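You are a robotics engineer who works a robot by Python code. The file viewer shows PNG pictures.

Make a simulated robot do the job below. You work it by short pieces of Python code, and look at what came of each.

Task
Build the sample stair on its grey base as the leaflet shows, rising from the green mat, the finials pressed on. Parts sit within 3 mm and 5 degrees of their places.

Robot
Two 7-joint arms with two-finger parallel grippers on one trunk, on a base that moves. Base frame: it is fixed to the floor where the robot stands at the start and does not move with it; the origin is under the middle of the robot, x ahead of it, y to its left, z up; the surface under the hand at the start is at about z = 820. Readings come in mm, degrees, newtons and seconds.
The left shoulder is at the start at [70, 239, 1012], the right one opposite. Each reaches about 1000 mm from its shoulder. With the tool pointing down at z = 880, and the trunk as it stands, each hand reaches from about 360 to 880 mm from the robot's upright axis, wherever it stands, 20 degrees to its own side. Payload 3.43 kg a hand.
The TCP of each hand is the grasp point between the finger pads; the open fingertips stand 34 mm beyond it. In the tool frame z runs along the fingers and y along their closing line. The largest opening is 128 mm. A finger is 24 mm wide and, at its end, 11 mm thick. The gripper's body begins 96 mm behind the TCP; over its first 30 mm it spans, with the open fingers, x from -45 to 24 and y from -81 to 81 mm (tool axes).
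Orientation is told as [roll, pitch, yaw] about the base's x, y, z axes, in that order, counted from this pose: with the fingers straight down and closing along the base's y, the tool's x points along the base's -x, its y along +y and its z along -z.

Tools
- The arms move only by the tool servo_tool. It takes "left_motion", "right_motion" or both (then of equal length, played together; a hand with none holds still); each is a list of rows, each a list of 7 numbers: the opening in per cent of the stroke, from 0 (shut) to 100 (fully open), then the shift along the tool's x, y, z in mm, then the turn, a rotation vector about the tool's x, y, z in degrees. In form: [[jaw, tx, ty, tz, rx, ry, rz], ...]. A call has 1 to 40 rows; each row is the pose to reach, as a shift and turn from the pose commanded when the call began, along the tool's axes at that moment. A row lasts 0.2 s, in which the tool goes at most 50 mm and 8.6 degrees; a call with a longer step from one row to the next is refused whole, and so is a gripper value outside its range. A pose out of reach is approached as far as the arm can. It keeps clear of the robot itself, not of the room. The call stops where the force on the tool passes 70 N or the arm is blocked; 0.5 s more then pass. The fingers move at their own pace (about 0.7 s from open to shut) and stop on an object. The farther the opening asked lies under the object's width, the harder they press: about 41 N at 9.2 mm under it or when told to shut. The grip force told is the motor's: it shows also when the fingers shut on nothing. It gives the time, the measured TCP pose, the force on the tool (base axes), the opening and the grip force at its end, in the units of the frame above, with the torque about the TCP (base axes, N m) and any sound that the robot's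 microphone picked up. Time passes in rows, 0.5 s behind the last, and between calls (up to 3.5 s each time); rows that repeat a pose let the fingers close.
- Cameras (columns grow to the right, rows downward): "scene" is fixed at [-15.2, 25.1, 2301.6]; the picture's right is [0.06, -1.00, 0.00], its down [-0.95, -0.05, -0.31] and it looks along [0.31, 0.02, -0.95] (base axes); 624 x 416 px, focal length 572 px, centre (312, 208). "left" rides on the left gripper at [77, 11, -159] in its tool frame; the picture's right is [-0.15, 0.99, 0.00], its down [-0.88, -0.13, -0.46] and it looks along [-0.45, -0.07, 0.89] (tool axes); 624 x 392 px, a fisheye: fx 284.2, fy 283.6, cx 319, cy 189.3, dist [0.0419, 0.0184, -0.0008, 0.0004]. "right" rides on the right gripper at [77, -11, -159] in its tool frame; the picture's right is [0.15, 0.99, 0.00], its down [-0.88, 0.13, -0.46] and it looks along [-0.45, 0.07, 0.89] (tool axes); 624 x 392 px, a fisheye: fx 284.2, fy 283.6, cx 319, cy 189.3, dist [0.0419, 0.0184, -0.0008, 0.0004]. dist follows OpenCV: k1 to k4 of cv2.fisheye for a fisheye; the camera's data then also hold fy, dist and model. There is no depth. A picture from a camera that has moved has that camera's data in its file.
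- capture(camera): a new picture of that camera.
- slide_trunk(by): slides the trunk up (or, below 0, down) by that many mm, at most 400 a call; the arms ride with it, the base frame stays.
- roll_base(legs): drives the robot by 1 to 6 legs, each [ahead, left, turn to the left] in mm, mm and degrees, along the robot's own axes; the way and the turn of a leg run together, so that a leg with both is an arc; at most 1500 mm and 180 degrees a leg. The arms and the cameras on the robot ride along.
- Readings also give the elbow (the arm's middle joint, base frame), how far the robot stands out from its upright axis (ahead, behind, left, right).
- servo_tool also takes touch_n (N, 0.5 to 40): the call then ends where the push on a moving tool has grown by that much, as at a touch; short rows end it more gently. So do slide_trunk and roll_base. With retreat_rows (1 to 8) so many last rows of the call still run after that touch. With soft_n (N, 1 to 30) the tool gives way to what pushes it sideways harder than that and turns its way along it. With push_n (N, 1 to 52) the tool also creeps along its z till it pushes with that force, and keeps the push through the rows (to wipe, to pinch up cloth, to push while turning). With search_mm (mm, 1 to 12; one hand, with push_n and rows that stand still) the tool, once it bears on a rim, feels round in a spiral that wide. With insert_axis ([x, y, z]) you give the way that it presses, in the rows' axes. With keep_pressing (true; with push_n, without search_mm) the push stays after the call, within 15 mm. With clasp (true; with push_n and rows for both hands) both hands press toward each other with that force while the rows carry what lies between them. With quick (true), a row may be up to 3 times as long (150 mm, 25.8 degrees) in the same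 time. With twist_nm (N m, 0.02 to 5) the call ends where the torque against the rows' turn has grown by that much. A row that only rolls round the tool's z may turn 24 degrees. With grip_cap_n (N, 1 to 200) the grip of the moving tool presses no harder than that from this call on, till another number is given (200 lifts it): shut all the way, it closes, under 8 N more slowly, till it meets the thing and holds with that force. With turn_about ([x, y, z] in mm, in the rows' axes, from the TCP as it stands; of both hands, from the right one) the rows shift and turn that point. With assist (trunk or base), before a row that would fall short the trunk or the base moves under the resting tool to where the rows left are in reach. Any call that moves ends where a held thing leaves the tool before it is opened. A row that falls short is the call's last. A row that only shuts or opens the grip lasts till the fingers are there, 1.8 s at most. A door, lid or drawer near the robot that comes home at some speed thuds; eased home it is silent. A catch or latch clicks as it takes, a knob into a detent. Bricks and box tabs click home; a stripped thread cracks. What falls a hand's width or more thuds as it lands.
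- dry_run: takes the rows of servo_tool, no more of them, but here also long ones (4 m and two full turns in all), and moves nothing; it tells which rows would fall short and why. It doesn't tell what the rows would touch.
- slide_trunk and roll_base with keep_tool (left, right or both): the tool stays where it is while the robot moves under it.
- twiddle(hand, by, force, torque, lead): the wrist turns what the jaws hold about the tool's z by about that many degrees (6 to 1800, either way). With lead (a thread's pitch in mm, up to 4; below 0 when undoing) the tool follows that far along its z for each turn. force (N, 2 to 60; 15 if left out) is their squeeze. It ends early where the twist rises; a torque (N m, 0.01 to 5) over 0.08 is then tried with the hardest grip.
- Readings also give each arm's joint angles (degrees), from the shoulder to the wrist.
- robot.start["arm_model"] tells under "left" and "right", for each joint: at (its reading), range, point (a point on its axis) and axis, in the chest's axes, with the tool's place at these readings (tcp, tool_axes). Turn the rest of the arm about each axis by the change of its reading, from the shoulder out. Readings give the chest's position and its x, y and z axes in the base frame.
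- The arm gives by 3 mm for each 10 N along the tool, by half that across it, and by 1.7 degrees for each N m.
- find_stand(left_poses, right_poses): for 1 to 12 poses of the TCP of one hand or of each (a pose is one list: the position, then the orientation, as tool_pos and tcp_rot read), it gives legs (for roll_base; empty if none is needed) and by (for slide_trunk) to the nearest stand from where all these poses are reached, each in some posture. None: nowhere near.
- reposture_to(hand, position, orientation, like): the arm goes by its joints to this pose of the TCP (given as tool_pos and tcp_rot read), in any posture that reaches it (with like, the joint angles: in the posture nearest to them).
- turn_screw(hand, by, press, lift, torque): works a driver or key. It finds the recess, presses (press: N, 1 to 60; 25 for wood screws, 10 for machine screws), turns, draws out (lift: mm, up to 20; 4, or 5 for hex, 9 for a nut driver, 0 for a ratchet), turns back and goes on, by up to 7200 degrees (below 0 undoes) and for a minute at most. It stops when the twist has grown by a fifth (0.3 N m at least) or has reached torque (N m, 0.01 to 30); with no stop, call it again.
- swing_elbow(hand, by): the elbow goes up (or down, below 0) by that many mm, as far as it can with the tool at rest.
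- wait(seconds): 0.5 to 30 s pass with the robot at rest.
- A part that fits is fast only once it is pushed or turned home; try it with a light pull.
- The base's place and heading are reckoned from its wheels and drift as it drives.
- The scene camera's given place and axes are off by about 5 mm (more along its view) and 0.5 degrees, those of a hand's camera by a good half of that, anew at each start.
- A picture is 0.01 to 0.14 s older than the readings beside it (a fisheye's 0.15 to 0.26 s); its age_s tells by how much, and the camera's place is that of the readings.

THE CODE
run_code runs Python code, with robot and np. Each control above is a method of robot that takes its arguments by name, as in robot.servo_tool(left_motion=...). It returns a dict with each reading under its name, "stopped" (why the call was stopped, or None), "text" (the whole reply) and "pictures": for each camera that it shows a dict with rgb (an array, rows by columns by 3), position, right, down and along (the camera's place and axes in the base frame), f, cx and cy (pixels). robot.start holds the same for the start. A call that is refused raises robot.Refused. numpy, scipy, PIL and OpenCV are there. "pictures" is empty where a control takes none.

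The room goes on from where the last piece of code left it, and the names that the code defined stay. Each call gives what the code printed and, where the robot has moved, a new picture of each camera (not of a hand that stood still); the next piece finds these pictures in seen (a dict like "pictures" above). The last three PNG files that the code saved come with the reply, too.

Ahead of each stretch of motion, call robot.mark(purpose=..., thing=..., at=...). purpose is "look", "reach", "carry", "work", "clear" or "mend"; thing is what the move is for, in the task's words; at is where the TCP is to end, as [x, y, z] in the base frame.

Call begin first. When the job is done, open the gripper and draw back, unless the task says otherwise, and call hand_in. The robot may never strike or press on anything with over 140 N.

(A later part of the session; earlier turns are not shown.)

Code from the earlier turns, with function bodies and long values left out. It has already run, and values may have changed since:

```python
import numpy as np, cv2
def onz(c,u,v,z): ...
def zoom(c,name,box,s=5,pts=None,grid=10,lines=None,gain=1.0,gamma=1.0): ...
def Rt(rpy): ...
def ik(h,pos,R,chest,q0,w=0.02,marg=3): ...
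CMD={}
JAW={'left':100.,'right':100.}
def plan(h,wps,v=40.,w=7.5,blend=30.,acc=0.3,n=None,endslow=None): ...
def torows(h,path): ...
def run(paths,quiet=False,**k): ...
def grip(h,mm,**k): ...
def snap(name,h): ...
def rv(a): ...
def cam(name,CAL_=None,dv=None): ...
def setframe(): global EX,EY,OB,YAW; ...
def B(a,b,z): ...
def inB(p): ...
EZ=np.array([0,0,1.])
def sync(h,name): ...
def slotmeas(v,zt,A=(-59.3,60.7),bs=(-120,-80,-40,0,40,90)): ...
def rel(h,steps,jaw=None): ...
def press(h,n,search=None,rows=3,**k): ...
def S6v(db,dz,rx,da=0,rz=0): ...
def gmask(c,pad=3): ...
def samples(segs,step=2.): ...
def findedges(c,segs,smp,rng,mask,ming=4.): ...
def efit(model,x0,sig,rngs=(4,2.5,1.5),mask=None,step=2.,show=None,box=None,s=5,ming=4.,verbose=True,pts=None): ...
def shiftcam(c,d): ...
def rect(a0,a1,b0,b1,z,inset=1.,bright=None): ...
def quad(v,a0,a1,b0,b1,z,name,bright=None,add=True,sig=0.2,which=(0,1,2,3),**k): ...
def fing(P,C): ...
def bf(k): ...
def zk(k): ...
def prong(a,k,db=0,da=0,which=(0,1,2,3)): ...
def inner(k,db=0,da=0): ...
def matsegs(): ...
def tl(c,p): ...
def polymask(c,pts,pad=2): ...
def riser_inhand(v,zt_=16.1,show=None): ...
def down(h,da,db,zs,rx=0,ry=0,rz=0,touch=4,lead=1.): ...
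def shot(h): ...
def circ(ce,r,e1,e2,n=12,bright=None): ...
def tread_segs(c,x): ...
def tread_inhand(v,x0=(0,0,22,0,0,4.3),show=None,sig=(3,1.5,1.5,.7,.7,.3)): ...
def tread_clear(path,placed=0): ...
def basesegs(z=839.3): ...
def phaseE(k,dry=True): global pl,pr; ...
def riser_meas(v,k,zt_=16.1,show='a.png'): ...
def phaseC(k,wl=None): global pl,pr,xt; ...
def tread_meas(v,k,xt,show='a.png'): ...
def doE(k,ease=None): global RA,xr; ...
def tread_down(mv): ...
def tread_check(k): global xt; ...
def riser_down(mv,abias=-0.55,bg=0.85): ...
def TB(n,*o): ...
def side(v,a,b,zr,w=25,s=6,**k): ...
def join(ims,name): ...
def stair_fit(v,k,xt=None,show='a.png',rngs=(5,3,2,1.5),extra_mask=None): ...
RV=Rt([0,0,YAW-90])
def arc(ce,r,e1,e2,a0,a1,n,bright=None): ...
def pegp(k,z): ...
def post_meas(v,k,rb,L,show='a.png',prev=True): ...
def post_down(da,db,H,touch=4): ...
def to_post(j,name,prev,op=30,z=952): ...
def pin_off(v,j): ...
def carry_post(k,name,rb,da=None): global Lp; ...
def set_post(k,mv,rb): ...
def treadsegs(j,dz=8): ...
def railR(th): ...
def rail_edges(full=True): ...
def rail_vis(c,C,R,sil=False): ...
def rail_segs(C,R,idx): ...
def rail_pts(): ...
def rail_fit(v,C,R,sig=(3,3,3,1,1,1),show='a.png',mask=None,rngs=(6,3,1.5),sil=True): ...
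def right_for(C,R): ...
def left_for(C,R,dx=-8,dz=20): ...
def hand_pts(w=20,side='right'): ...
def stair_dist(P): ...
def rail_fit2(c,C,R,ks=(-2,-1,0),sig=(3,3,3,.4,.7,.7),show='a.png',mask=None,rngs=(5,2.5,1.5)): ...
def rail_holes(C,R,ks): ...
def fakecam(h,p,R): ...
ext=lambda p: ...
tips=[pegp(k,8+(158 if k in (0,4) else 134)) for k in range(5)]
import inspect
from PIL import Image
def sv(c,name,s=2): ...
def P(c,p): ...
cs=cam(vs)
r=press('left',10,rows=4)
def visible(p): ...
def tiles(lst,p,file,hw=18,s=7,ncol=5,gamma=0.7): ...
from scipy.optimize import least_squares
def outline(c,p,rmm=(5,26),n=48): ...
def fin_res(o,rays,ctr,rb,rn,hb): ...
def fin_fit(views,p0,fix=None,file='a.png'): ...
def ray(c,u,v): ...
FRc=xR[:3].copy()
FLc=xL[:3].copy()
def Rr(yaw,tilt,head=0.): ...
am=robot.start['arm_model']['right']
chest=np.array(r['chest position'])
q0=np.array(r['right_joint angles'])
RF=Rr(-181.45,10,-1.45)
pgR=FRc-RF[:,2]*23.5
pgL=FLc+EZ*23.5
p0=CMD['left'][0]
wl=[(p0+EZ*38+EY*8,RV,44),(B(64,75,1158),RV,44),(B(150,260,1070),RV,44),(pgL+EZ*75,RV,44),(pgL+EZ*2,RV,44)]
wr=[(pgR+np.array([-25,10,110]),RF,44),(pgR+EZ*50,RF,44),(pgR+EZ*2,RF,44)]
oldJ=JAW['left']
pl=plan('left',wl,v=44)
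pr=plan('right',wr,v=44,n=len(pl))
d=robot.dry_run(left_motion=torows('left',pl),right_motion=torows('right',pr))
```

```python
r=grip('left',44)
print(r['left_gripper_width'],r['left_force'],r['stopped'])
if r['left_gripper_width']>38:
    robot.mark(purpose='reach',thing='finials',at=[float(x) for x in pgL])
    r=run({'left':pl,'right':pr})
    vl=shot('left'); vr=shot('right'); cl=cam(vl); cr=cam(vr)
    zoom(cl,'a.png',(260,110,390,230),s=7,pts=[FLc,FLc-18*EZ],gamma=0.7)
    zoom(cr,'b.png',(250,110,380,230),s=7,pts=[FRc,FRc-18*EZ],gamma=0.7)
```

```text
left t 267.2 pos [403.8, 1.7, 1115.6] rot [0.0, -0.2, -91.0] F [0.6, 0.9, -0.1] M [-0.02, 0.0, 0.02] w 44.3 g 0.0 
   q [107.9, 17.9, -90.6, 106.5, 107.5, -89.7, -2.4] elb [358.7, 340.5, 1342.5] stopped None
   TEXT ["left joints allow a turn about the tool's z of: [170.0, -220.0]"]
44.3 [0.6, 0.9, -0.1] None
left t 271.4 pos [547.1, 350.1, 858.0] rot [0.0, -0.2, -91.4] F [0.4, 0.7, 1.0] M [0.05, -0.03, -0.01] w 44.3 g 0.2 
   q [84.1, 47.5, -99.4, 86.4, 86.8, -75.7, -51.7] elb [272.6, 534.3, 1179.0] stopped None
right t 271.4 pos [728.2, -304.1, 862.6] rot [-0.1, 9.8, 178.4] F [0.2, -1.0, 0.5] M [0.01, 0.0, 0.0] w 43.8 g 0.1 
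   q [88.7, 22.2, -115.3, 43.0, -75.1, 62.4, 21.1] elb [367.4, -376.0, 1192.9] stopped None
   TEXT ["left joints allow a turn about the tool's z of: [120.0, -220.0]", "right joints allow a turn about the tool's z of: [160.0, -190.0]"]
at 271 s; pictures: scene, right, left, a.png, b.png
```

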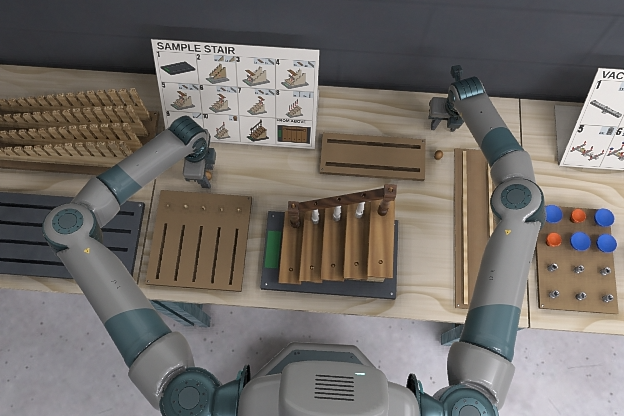

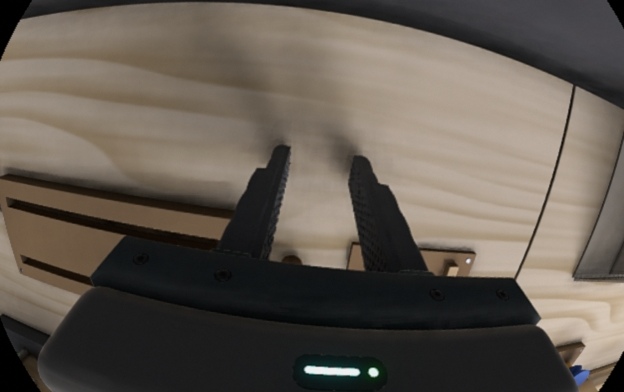

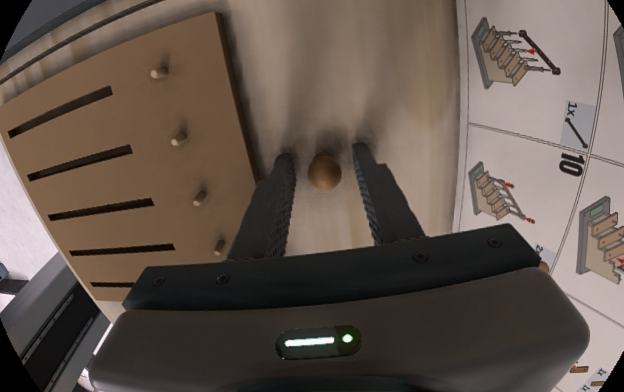

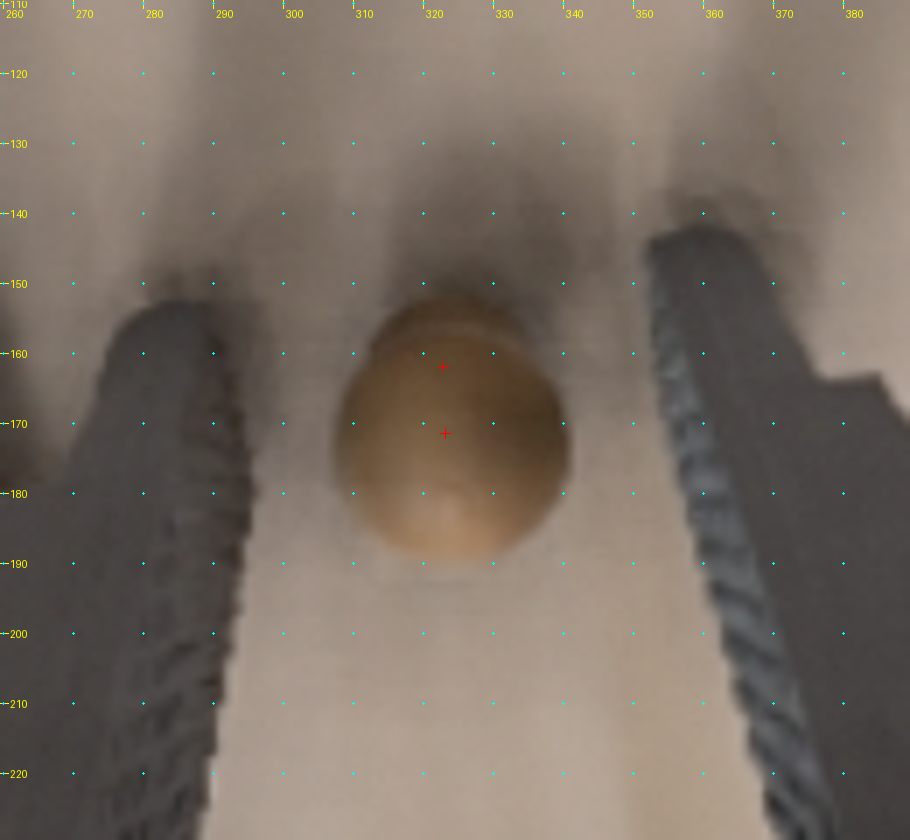

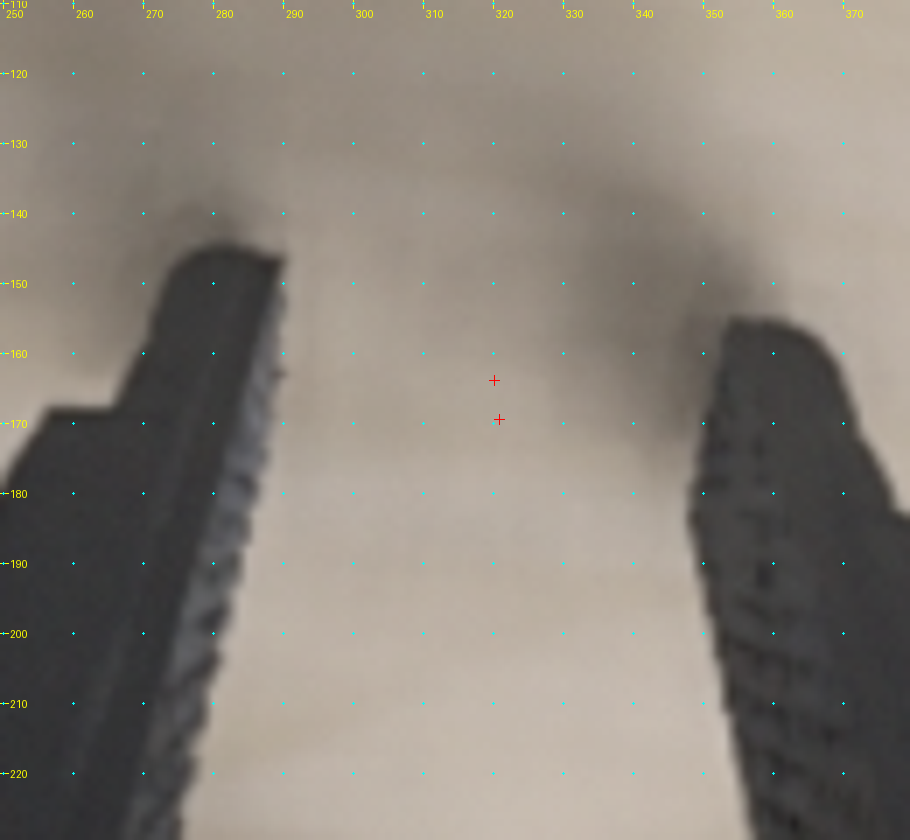

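```python
print(r['text'])
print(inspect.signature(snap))
pic=robot.capture(camera='scene')
sc=pic['pictures']['scene']
im=Image.fromarray(sc['rgb']).crop((405,95,475,185)).resize((840,1080),Image.BICUBIC); im.save('a.png')
vr=shot('right'); cr=cam(vr)
zoom(cr,'b.png',(250,230,340,290),s=12,gamma=0.6)
print(P(cs,FRc))
Image.fromarray(cs['rgb']).crop((405,95,475,185)).resize((840,1080),Image.BICUBIC).save('c.png')
```

```text
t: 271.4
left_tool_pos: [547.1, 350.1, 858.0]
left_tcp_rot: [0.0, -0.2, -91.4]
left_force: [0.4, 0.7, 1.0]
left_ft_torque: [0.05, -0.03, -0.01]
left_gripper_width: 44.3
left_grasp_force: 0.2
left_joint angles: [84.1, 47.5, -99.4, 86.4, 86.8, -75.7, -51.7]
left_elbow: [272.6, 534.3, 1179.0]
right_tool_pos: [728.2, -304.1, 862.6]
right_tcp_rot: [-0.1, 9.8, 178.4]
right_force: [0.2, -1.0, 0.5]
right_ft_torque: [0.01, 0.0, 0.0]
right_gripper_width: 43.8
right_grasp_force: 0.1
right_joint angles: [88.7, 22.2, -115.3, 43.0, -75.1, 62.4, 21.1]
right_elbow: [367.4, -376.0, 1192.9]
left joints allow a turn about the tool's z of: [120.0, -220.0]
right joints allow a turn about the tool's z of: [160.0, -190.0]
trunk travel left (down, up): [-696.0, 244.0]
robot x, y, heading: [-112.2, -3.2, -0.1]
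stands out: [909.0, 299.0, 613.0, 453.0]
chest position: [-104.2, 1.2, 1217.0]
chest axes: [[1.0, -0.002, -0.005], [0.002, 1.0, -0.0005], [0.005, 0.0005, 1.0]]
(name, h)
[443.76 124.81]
at 271 s; pictures: a.png, b.png, c.png
```

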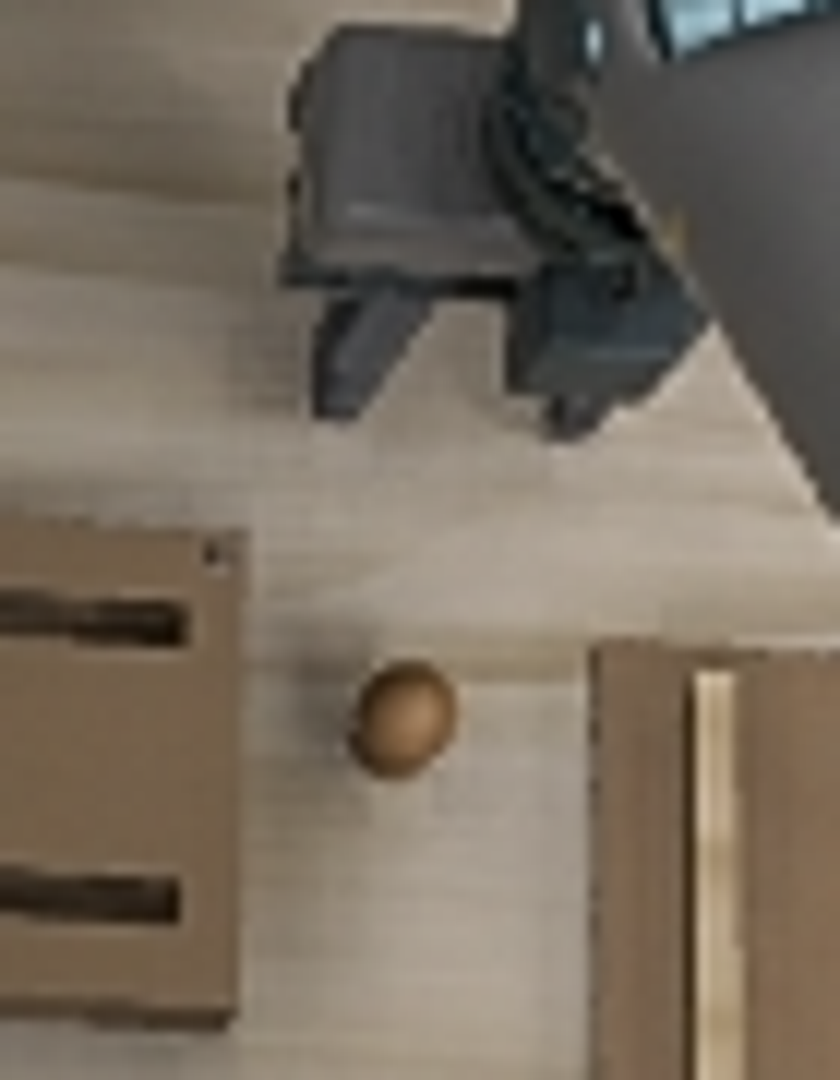

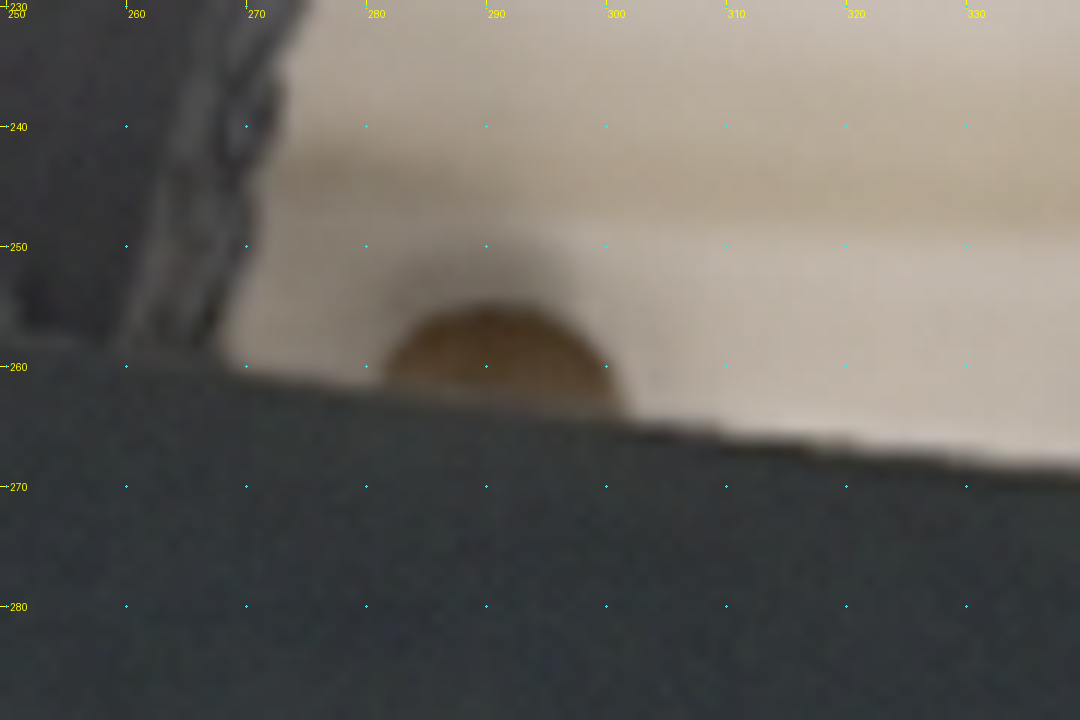

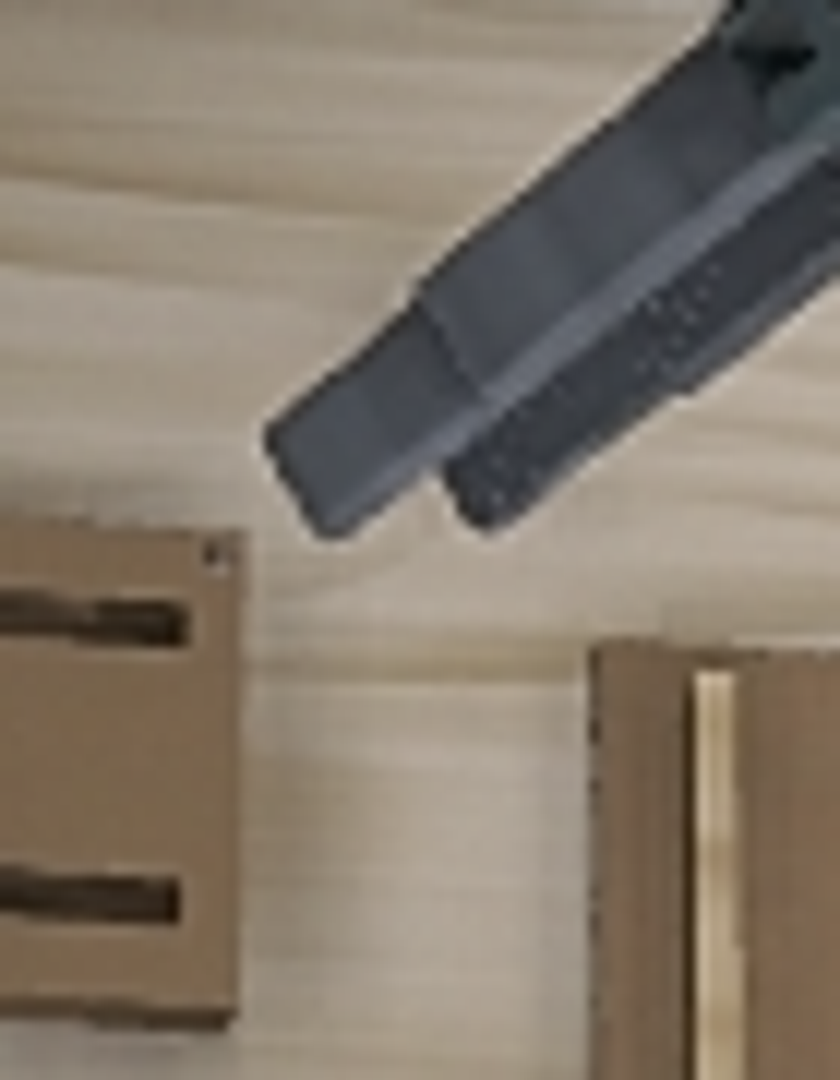

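```python
cs2=dict(cs); cs2['rgb']=sc['rgb']
def fin_one(c,p0,z=None,rb=12.05,rn=9.4,hb=18.,file='a.png',n=72,keep=None,hw=30,s=12,rmm=(5,22)):
    from PIL import ImageDraw
    pts=outline(c,p0,rmm=rmm,n=n)
    if keep: pts=np.array([q for q in pts if keep(q)])
    rays=np.array([ray(c,*q) for q in pts]); o=np.array(c['position'])
    z=p0[2] if z is None else z
    f=lambda x: fin_res(o,rays,np.array([x[0],x[1],z]),rb+x[2],rn+x[2],hb)/0.2
    so=least_squares(f,np.r_[p0[:2],0],loss='cauchy'); x=so.x; ctr=np.array([x[0],x[1],z])
    u,v=P(c,ctr); u0,v0=int(u)-hw,int(v)-hw; W=2*hw*s
    t=Image.fromarray((255*(c['rgb']/255.)**.6).astype(np.uint8)).crop((u0,v0,u0+2*hw,v0+2*hw)).resize((W,W),Image.BICUBIC); d=ImageDraw.Draw(t)
    T=lambda p: tuple((P(c,p)-[u0-.5,v0-.5])*s)
    for q in pts: xx,yy=(q[0]-u0+.5)*s,(q[1]-v0+.5)*s; d.ellipse((xx-1,yy-1,xx+1,yy+1),fill='red')
    A=np.linspace(0,6.3,60)
    d.line([T(ctr+np.array([rn*np.cos(a),rn*np.sin(a),-hb])) for a in A],fill='lime')
    w=ctr-o; w/=np.linalg.norm(w); e1=np.cross(w,EZ); e1/=np.linalg.norm(e1); e2=np.cross(w,e1)
    d.line([T(ctr+rb*(np.cos(a)*e1+np.sin(a)*e2)) for a in A],fill='cyan')
    t.save(file); print('finial',ctr.round(2),'B',inB(ctr),'dr',x[2].round(2),'medres',np.median(np.abs(so.fun))*0.2)
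    return ctr
f2=fin_one(cs2,onz(cs2,438.7,154.3,837),file='a.png',hw=12,s=30,rmm=(3,26))
vl=shot('left'); cl=cam(vl)
fl=fin_one(cl,onz(cl,324,173.5,837),file='b.png',hw=40,s=10,rmm=(5,19)); print('in tool',tl(cl,fl))
for nm,(u,v) in dict(rackL1=(425.2,139),rackL2=(424.5,179),rackR1=(454,148.5),rackR2=(454.3,184)).items(): print(nm,[inB(onz(cs2,u,v,z)) for z in (826,836)])
zoom(cr,'c.png',(250,230,340,290),s=12,gamma=0.6,pts=[f2+12*np.array([np.cos(a)*.92,np.sin(a),-np.cos(a)*.39]) for a in np.linspace(-1.2,1.2,9)])
print(inB(onz(cs,443.76,124.81,837)))
```

```text
finial [ 642.4  -288.65  837.  ] B [ 306.9  -280.09  837.  ] dr -0.02 medres 0.30525941616787033
finial [548.82 347.44 837.  ] B [197.3  353.43 837.  ] dr -0.01 medres 0.14993484578419736
in tool [908.38 887.15  18.81]
rackL1 [array([ 355.55, -244.7 ,  826.  ]), array([ 350.72, -242.92,  836.  ])]
rackL2 [array([ 233.95, -244.57,  826.  ]), array([ 229.95, -242.78,  836.  ])]
rackR1 [array([ 332.3 , -325.92,  826.  ]), array([ 327.63, -323.59,  836.  ])]
rackR2 [array([ 225.39, -326.65,  826.  ]), array([ 221.44, -324.31,  836.  ])]
[ 398.37 -294.5   837.  ]
at 271 s; pictures: a.png, b.png, c.png
```

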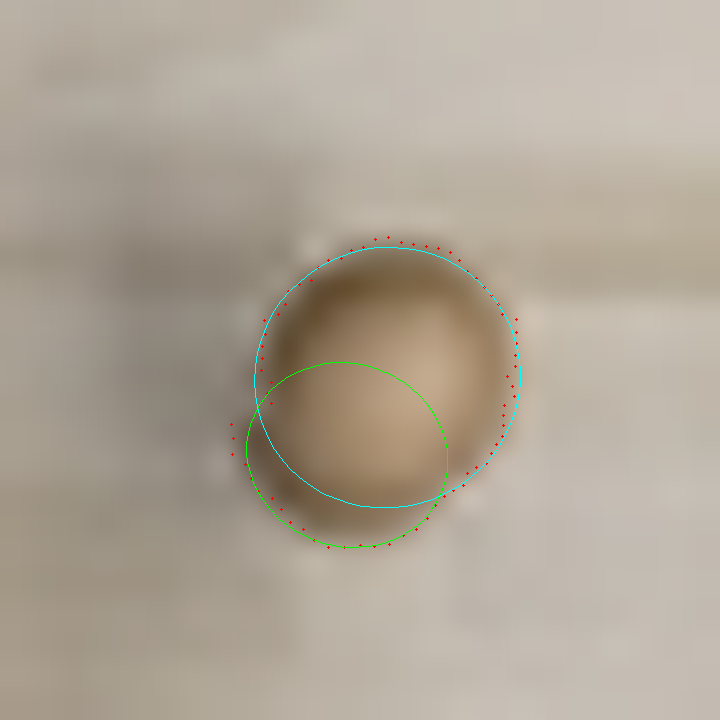

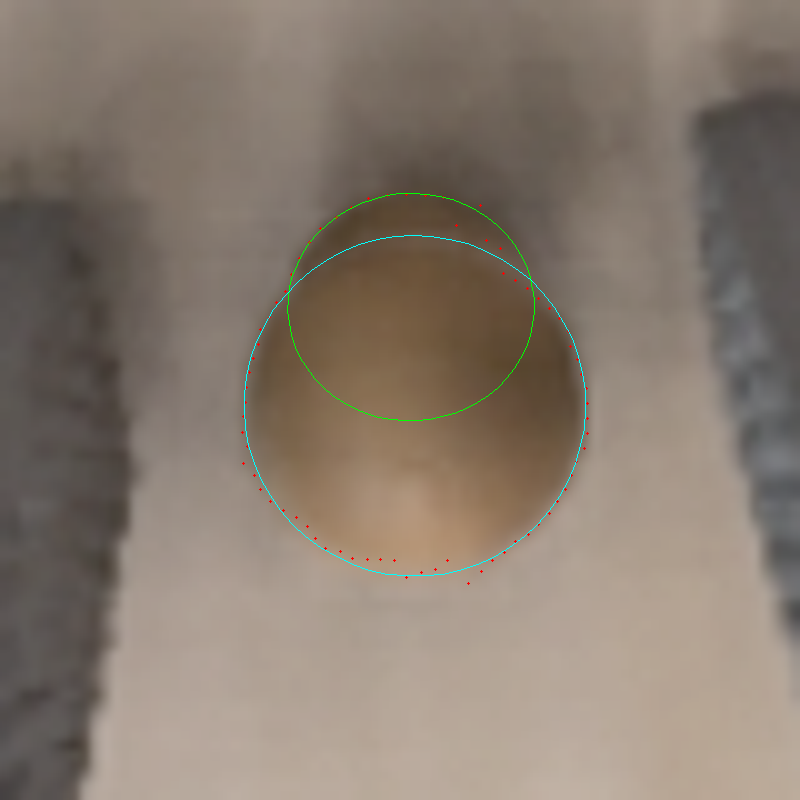

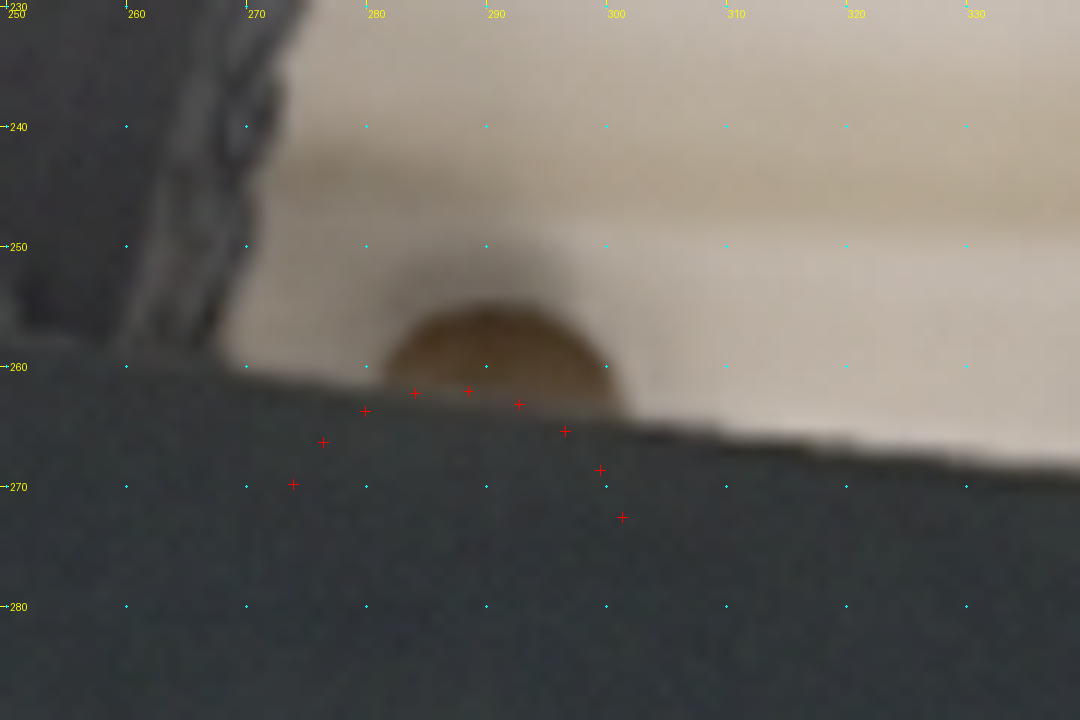

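```python
def intool(c,p): return (np.array(c['TR']).T@(p-np.array(c['TP']))).round(2)
print(intool(cl,fl), cl['TP'], CMD['left'][0], inB(np.array(cl['TP'])))
# finger inner faces for a direct check
pts=[tl(cl,np.array([x,y,z])) for y in (-22.15,22.15) for x,z in ((12,34),(-12,34),(12,20),(12,0),(-12,0))]
zoom(cl,'a.png',(260,120,390,240),s=8,pts=pts,gamma=0.5)
print(cr['TP'],CMD['right'][0])
```

```text
[-2.23  0.81 20.8 ] [548.08 349.76 857.79] [548.46 348.78 862.49] [196.49 355.73 857.79]
[ 728.38 -304.22  862.4 ] [ 729.48 -305.32  862.05]
at 271 s; pictures: a.png
```

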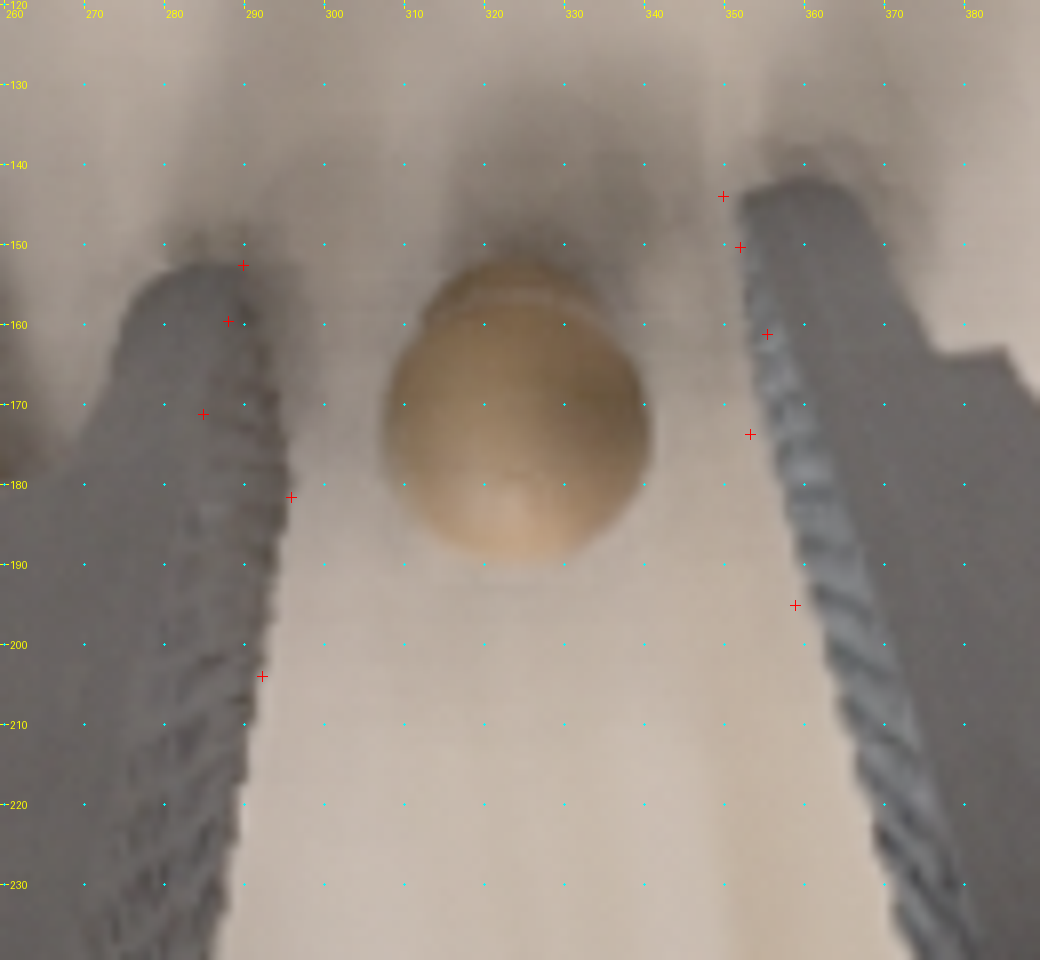

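```python
RF=Rt([0,0,-181.45]); FRc=f2.copy(); pgR=FRc+EZ*22.5
pr0=CMD['right'][0]
pr=plan('right',[(pr0+np.array([-12,0,45]),None,42),(pgR+EZ*45+EX*10,RF,39),(pgR+EZ*36,RF,38)],v=30,blend=25)
pl=rel('left',[[0,0,0]]*len(pr),jaw=0)
for j,p,R_ in pr: print(round(j*1.28),inB(p).round(0),end='; ')
d=robot.dry_run(right_motion=torows('right',pr+[(pr[-1][0],pgR,RF)])); print(d['text'][:300])
if 'every row' in d['text']:
    robot.mark(purpose='mend',thing='finial that was displaced',at=[float(x) for x in pgR])
    r=run({'left':pl,'right':pr})
    vl=shot('left'); vr=shot('right'); cl=cam(vl); cr=cam(vr)
    fl=fin_one(cl,onz(cl,324,173.5,837),file='a.png',hw=40,s=10,rmm=(5,13.5)); print('left in tool',intool(cl,fl))
    fr=fin_one(cr,FRc,file='b.png',hw=40,s=10,rmm=(5,22)); print('right in tool',intool(cr,fr))
```

```text
44 [ 392. -295.  872.]; 43 [ 386. -295.  890.]; 42 [ 371. -292.  904.]; 40 [ 349. -287.  906.]; 39 [ 327. -283.  903.]; 39 [ 313. -280.  901.]; 38 [ 307. -280.  896.]; every row is in reach
left t 274.0 pos [547.6, 348.3, 856.6] rot [-0.1, -0.3, -91.4] F [-0.1, 0.0, 0.3] M [0.0, -0.01, 0.01] w 22.2 g 40.7 
   q [84.3, 47.4, -99.3, 86.4, 87.0, -76.0, -51.7] elb [270.0, 534.7, 1179.6] stopped None
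right t 274.0 pos [640.3, -287.6, 895.5] rot [-0.1, -0.1, 178.3] F [0.8, -0.1, 0.3] M [0.0, -0.02, 0.0] w 39.0 g 0.1 
   q [96.8, 29.4, -119.3, 64.9, -72.8, 69.2, 32.5] elb [345.7, -423.0, 1246.1] stopped None
   TEXT ["left joints allow a turn about the tool's z of: [120.0, -220.0]", "right joints allow a turn about the tool's z of: [150.0, -200.0]"]
finial [549.37 348.46 837.  ] B [197.81 354.47 837.  ] dr -0.51 medres 0.14372507212593533
left in tool [-0.35  0.8  19.49]
finial [ 643.72 -290.48  837.  ] B [ 308.27 -281.89  837.  ] dr 0.05 medres 0.11924308047060626
right in tool [ 4.25  2.14 58.38]
at 274 s; pictures: scene, right, left, a.png, b.png
```

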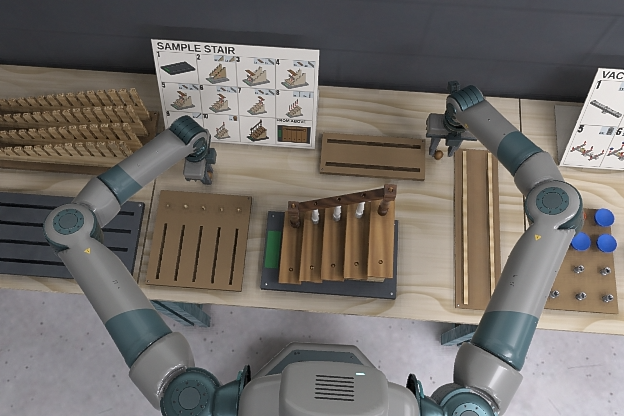

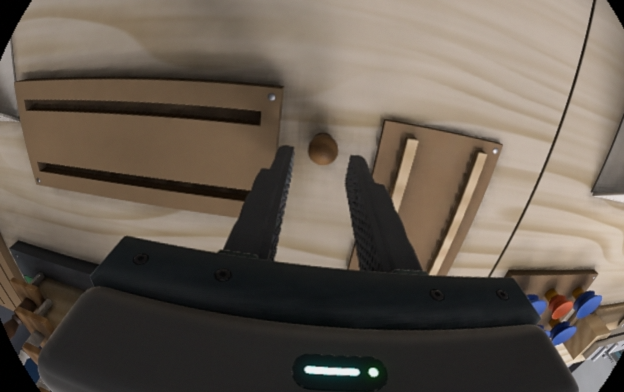

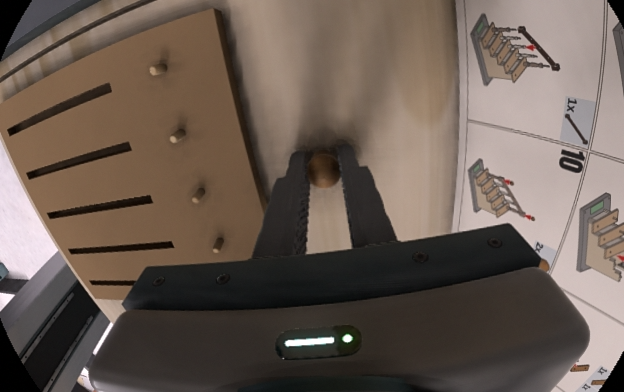

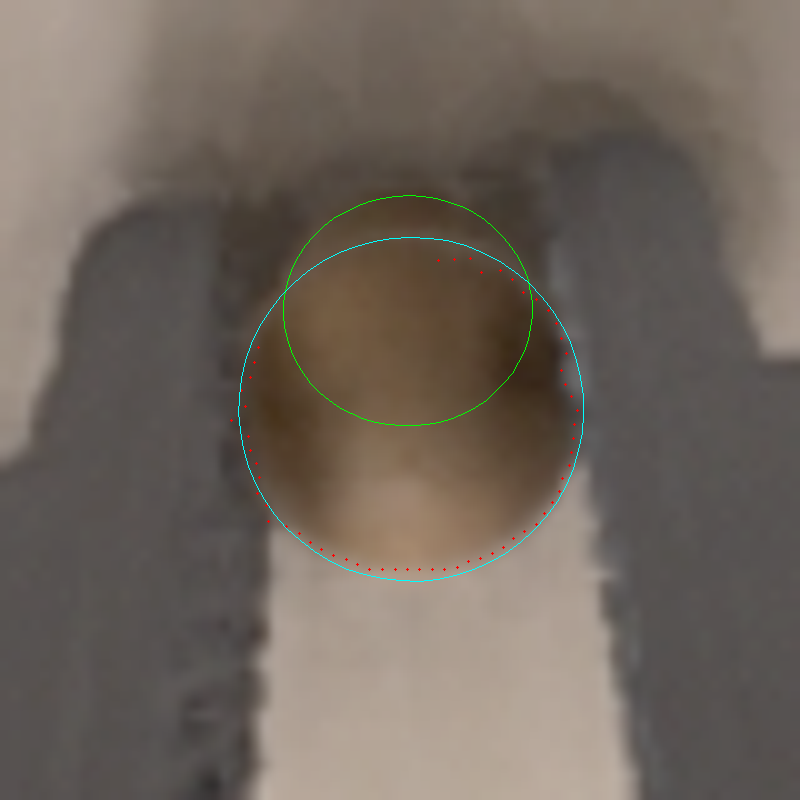

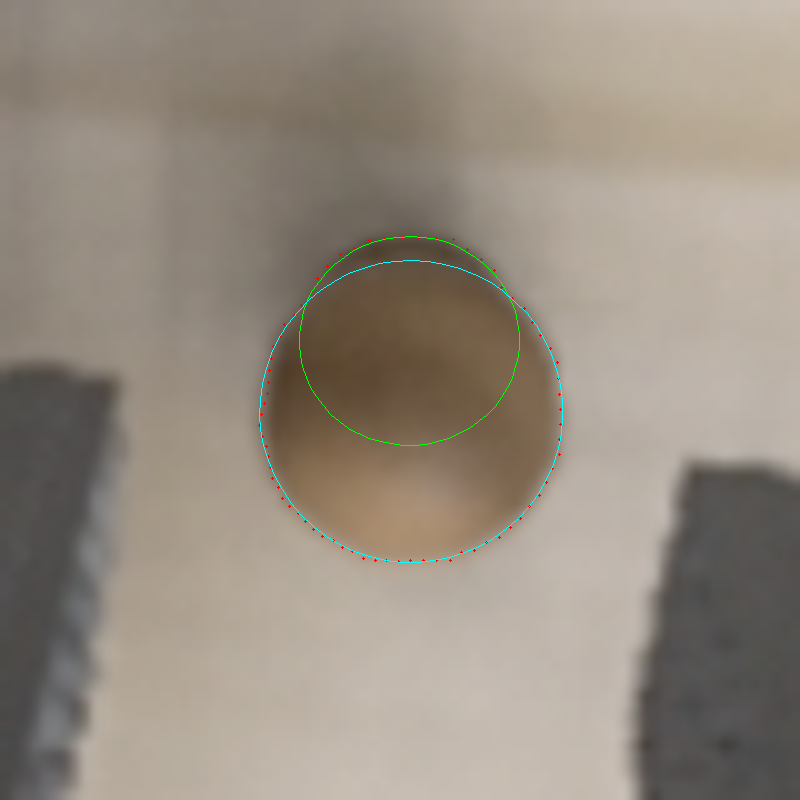

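```python
FinL=np.array([-0.35,0.8,19.5])
pts=[tl(cr,np.array([x,y,z])) for y in (-19.5,19.5) for x,z in ((12,34),(-12,34),(12,0),(-12,0))]
zoom(cr,'c.png',(260,120,390,240),s=8,pts=pts,gamma=0.5)
hovL=B(61,98.85,1044+10+18)-RV@FinL
pl0=CMD['left'][0]
pl=plan('left',[(pl0+EZ*70,RV,None),(B(135,245,1065),RV,None),(hovL+EZ*32+EY*25,RV,None),(hovL,RV,None)],v=44,blend=35)
for j,p,R_ in pl: print(round(j*1.28),inB(p).round(0),end='; ')
print(len(pl))
d=robot.dry_run(left_motion=torows('left',pl)); print(d['text'][:300])
print(CMD['right'][0],cr['TP'],fr)
```

```text
0 [197. 355. 878.]; 0 [196. 354. 910.]; 0 [190. 342. 945.]; 0 [177. 319. 975.]; 0 [ 163.  295. 1005.]; 0 [ 149.  270. 1034.]; 0 [ 134.  244. 1061.]; 0 [ 116.  214. 1080.]; 0 [  96.  182. 1096.]; 0 [  76.  150. 1111.]; 0 [  64.  123. 1111.]; 0 [  60.  107. 1101.]; 0 [  60.   99. 1092.]; 13
every row is in reach
[ 642.4  -288.65  895.5 ] [ 639.62 -288.32  895.38] [ 643.72 -290.48  837.  ]
at 274 s; pictures: scene, c.png
```

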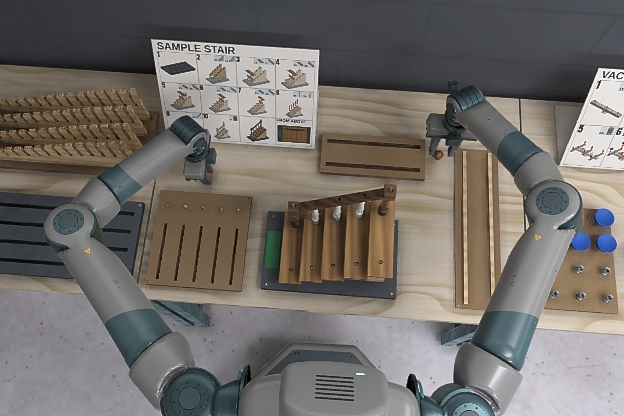

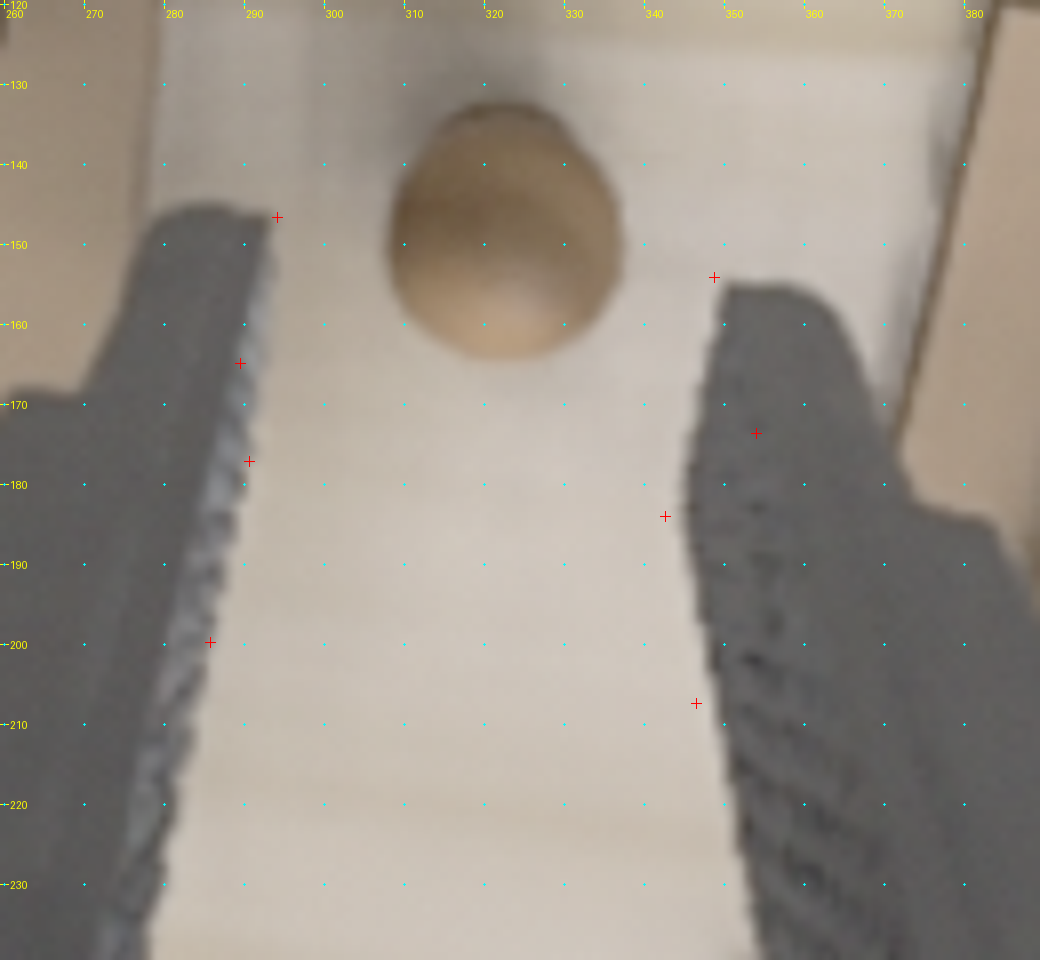

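```python
tgt=CMD['right'][0]+np.array([2.5,-1.5,-35.5])
pr0=CMD['right'][0]
pr=[(JAW['right'],pr0+(tgt-pr0)*np.array([min(1,2.5*s),min(1,2.5*s),s]),RF) for s in (0.05,0.13,0.24,0.37,0.5,0.63,0.75,0.85,0.93,0.98,1,1,1)]
robot.mark(purpose='carry',thing='finial for the low newel',at=[float(x) for x in hovL])
r=run({'left':pl,'right':pr})
vl=shot('left'); vr=shot('right'); cl=cam(vl); cr=cam(vr)
fr=fin_one(cr,fr,file='b.png',hw=40,s=10,rmm=(5,18)); print('right in tool',intool(cr,fr))
blk=lambda b,z:[B(61+x,b+y,z) for x in (-12,12) for y in (-12,12)]
zoom(cl,'a.png',(280,110,370,210),s=10,pts=blk(98.85,1031)+[tips[0],tl(cl,FinL),tl(cl,FinL+[0,0,18])],gamma=0.6)
print(inB(tl(cl,FinL+[0,0,18])))
```

```text
left t 277.5 pos [405.9, 96.9, 1086.0] rot [0.2, -0.1, -91.3] F [0.1, -0.3, 0.2] M [-0.01, -0.01, 0.0] w 22.2 g 41.2 
   q [104.5, 30.7, -91.0, 114.9, 103.5, -90.4, -7.1] elb [335.3, 430.2, 1314.6] stopped None
right t 277.5 pos [641.8, -289.6, 859.8] rot [-0.1, 0.0, 178.3] F [-0.2, -0.3, 0.1] M [0.01, 0.04, 0.02] w 39.0 g 0.0 
   q [93.1, 28.3, -119.4, 62.1, -73.6, 66.8, 31.3] elb [348.2, -420.7, 1221.7] stopped None
   TEXT ["left joints allow a turn about the tool's z of: [160.0, -210.0]", "right joints allow a turn about the tool's z of: [150.0, -200.0]"]
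finial [ 643.36 -290.05  837.  ] B [ 307.89 -281.47  837.  ] dr -0.02 medres 0.13660212369099092
right in tool [ 0.71 -0.14 22.47]
[  62.22  100.05 1048.28]
at 278 s; pictures: scene, right, left, b.png, a.png
```

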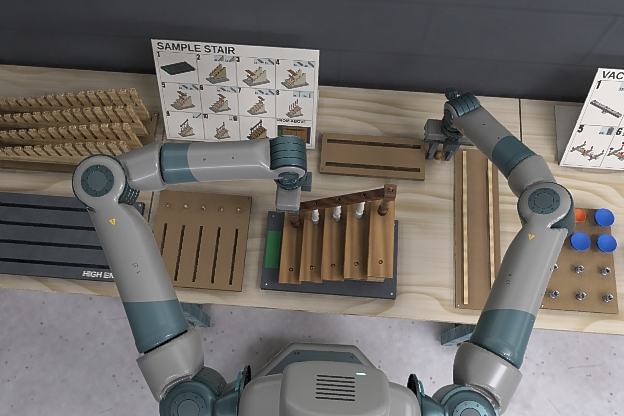

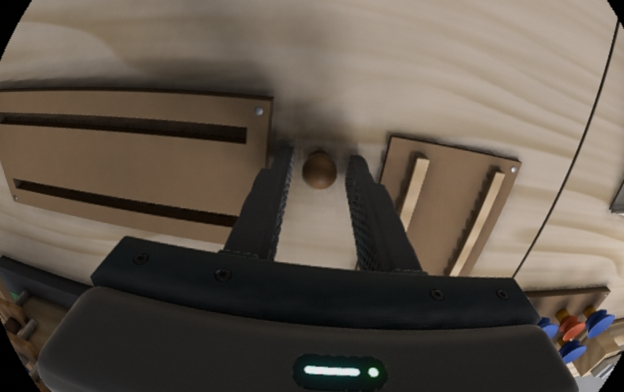

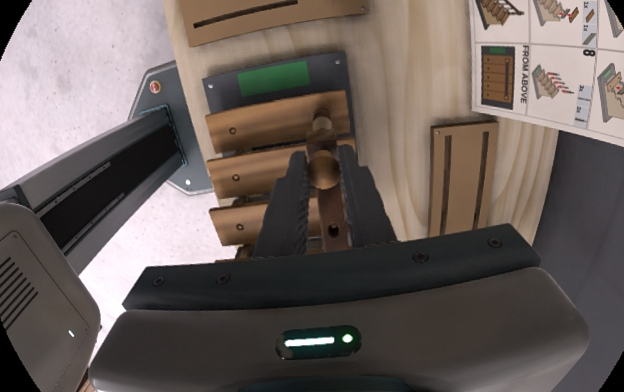

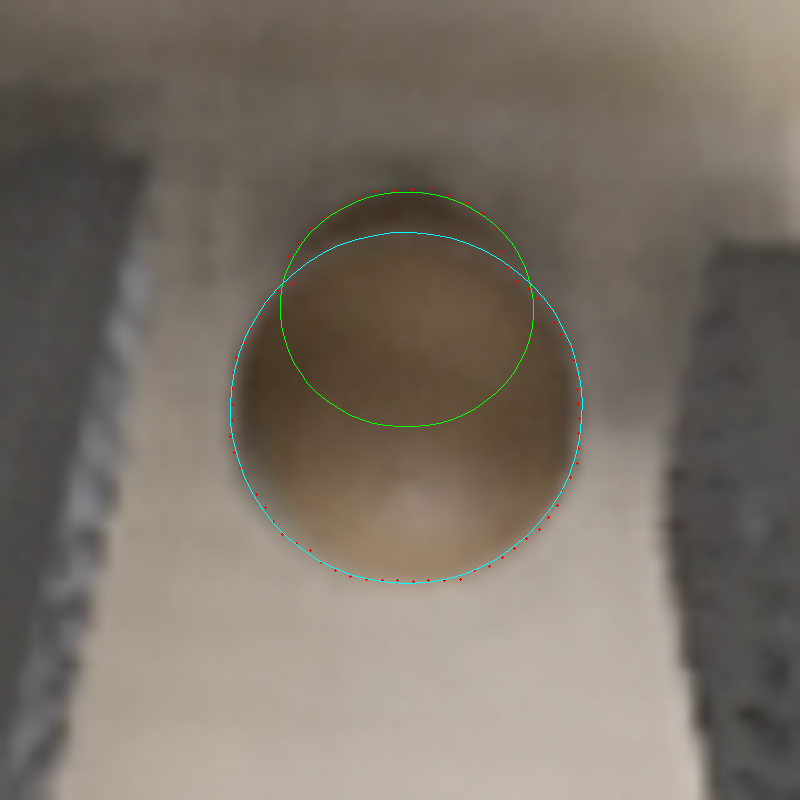

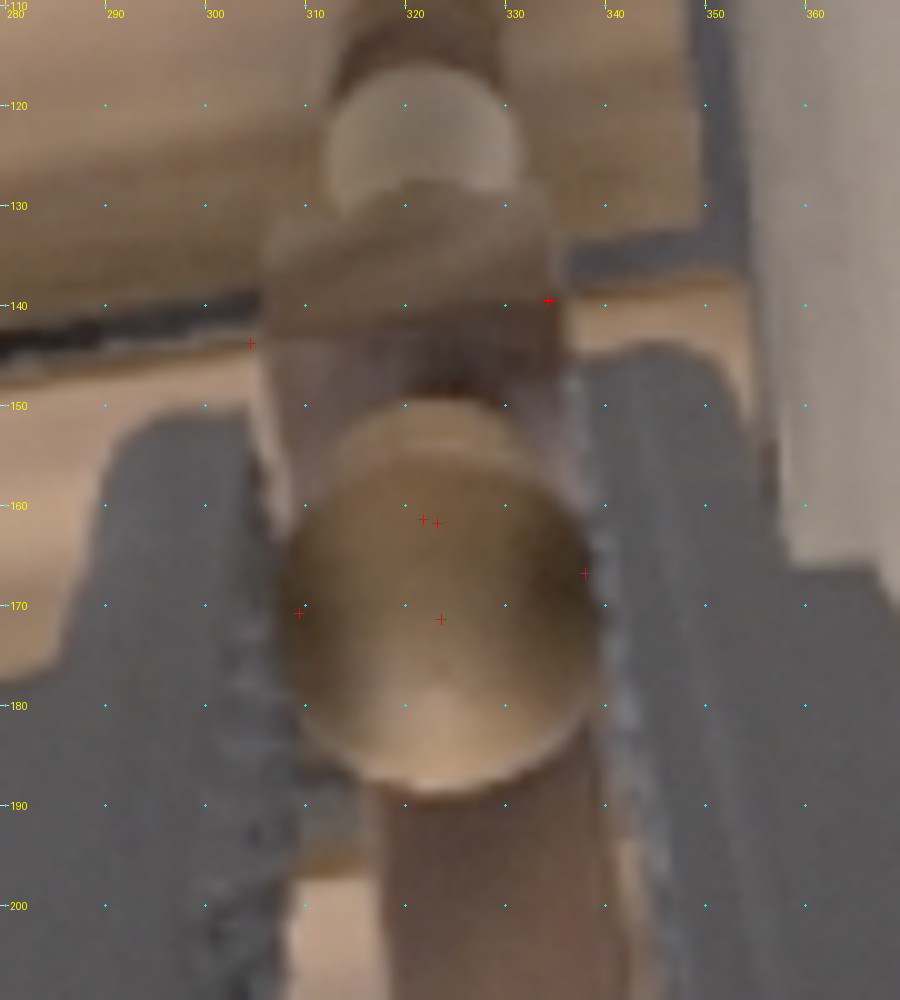

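```python
robot.mark(purpose='reach',thing='finial for the top newel',at=[float(x) for x in CMD['right'][0]])
r=grip('right',0)
vr=shot('right'); cr=cam(vr)
fr=fin_one(cr,fr,file='b.png',hw=40,s=10,rmm=(5,13.5)); FinR=intool(cr,fr); print('right in tool',FinR)
hovR=B(61,-109.15,1196+10+18)-RF@FinR
pr0=CMD['right'][0]
pr=plan('right',[(pr0+EZ*70,RF,None),(B(190,-200,1150),RF,None),(hovR+EZ*30+EX*32-EY*22,RF,None),(hovR,RF,None)],v=44,blend=35)
for j,p,R_ in pr: print(round(j*1.28),inB(p).round(0),end='; ')
d=robot.dry_run(right_motion=torows('right',pr)); print(d['text'][:300])
```

```text
right t 278.5 pos [642.1, -289.8, 859.5] rot [-0.1, -0.1, 178.3] F [0.3, 0.8, -0.3] M [0.03, 0.01, 0.01] w 22.4 g 41.4 
   q [93.0, 28.3, -119.3, 61.9, -73.5, 66.8, 31.2] elb [349.9, -420.3, 1221.4] stopped None
   TEXT ["right joints allow a turn about the tool's z of: [150.0, -200.0]"]
finial [ 642.42 -290.66  837.  ] B [ 306.97 -282.1   837.  ] dr -0.76 medres 0.30819643413512665
right in tool [-0.47  0.28 22.16]
0 [ 309. -282.  877.]; 0 [ 308. -281.  910.]; 0 [ 298. -274.  949.]; 0 [ 280. -261.  985.]; 0 [ 260. -248. 1021.]; 0 [ 241. -235. 1057.]; 0 [ 221. -221. 1092.]; 0 [ 202. -208. 1128.]; 0 [ 180. -193. 1162.]; 0 [ 157. -176. 1193.]; 0 [ 133. -159. 1225.]; 0 [ 109. -142. 1255.]; 0 [  86. -126. 1263.]; 0 [  70. -115. 1254.]; 0 [  61. -109. 1246.]; every row is in reach
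at 279 s; pictures: scene, right, b.png
```

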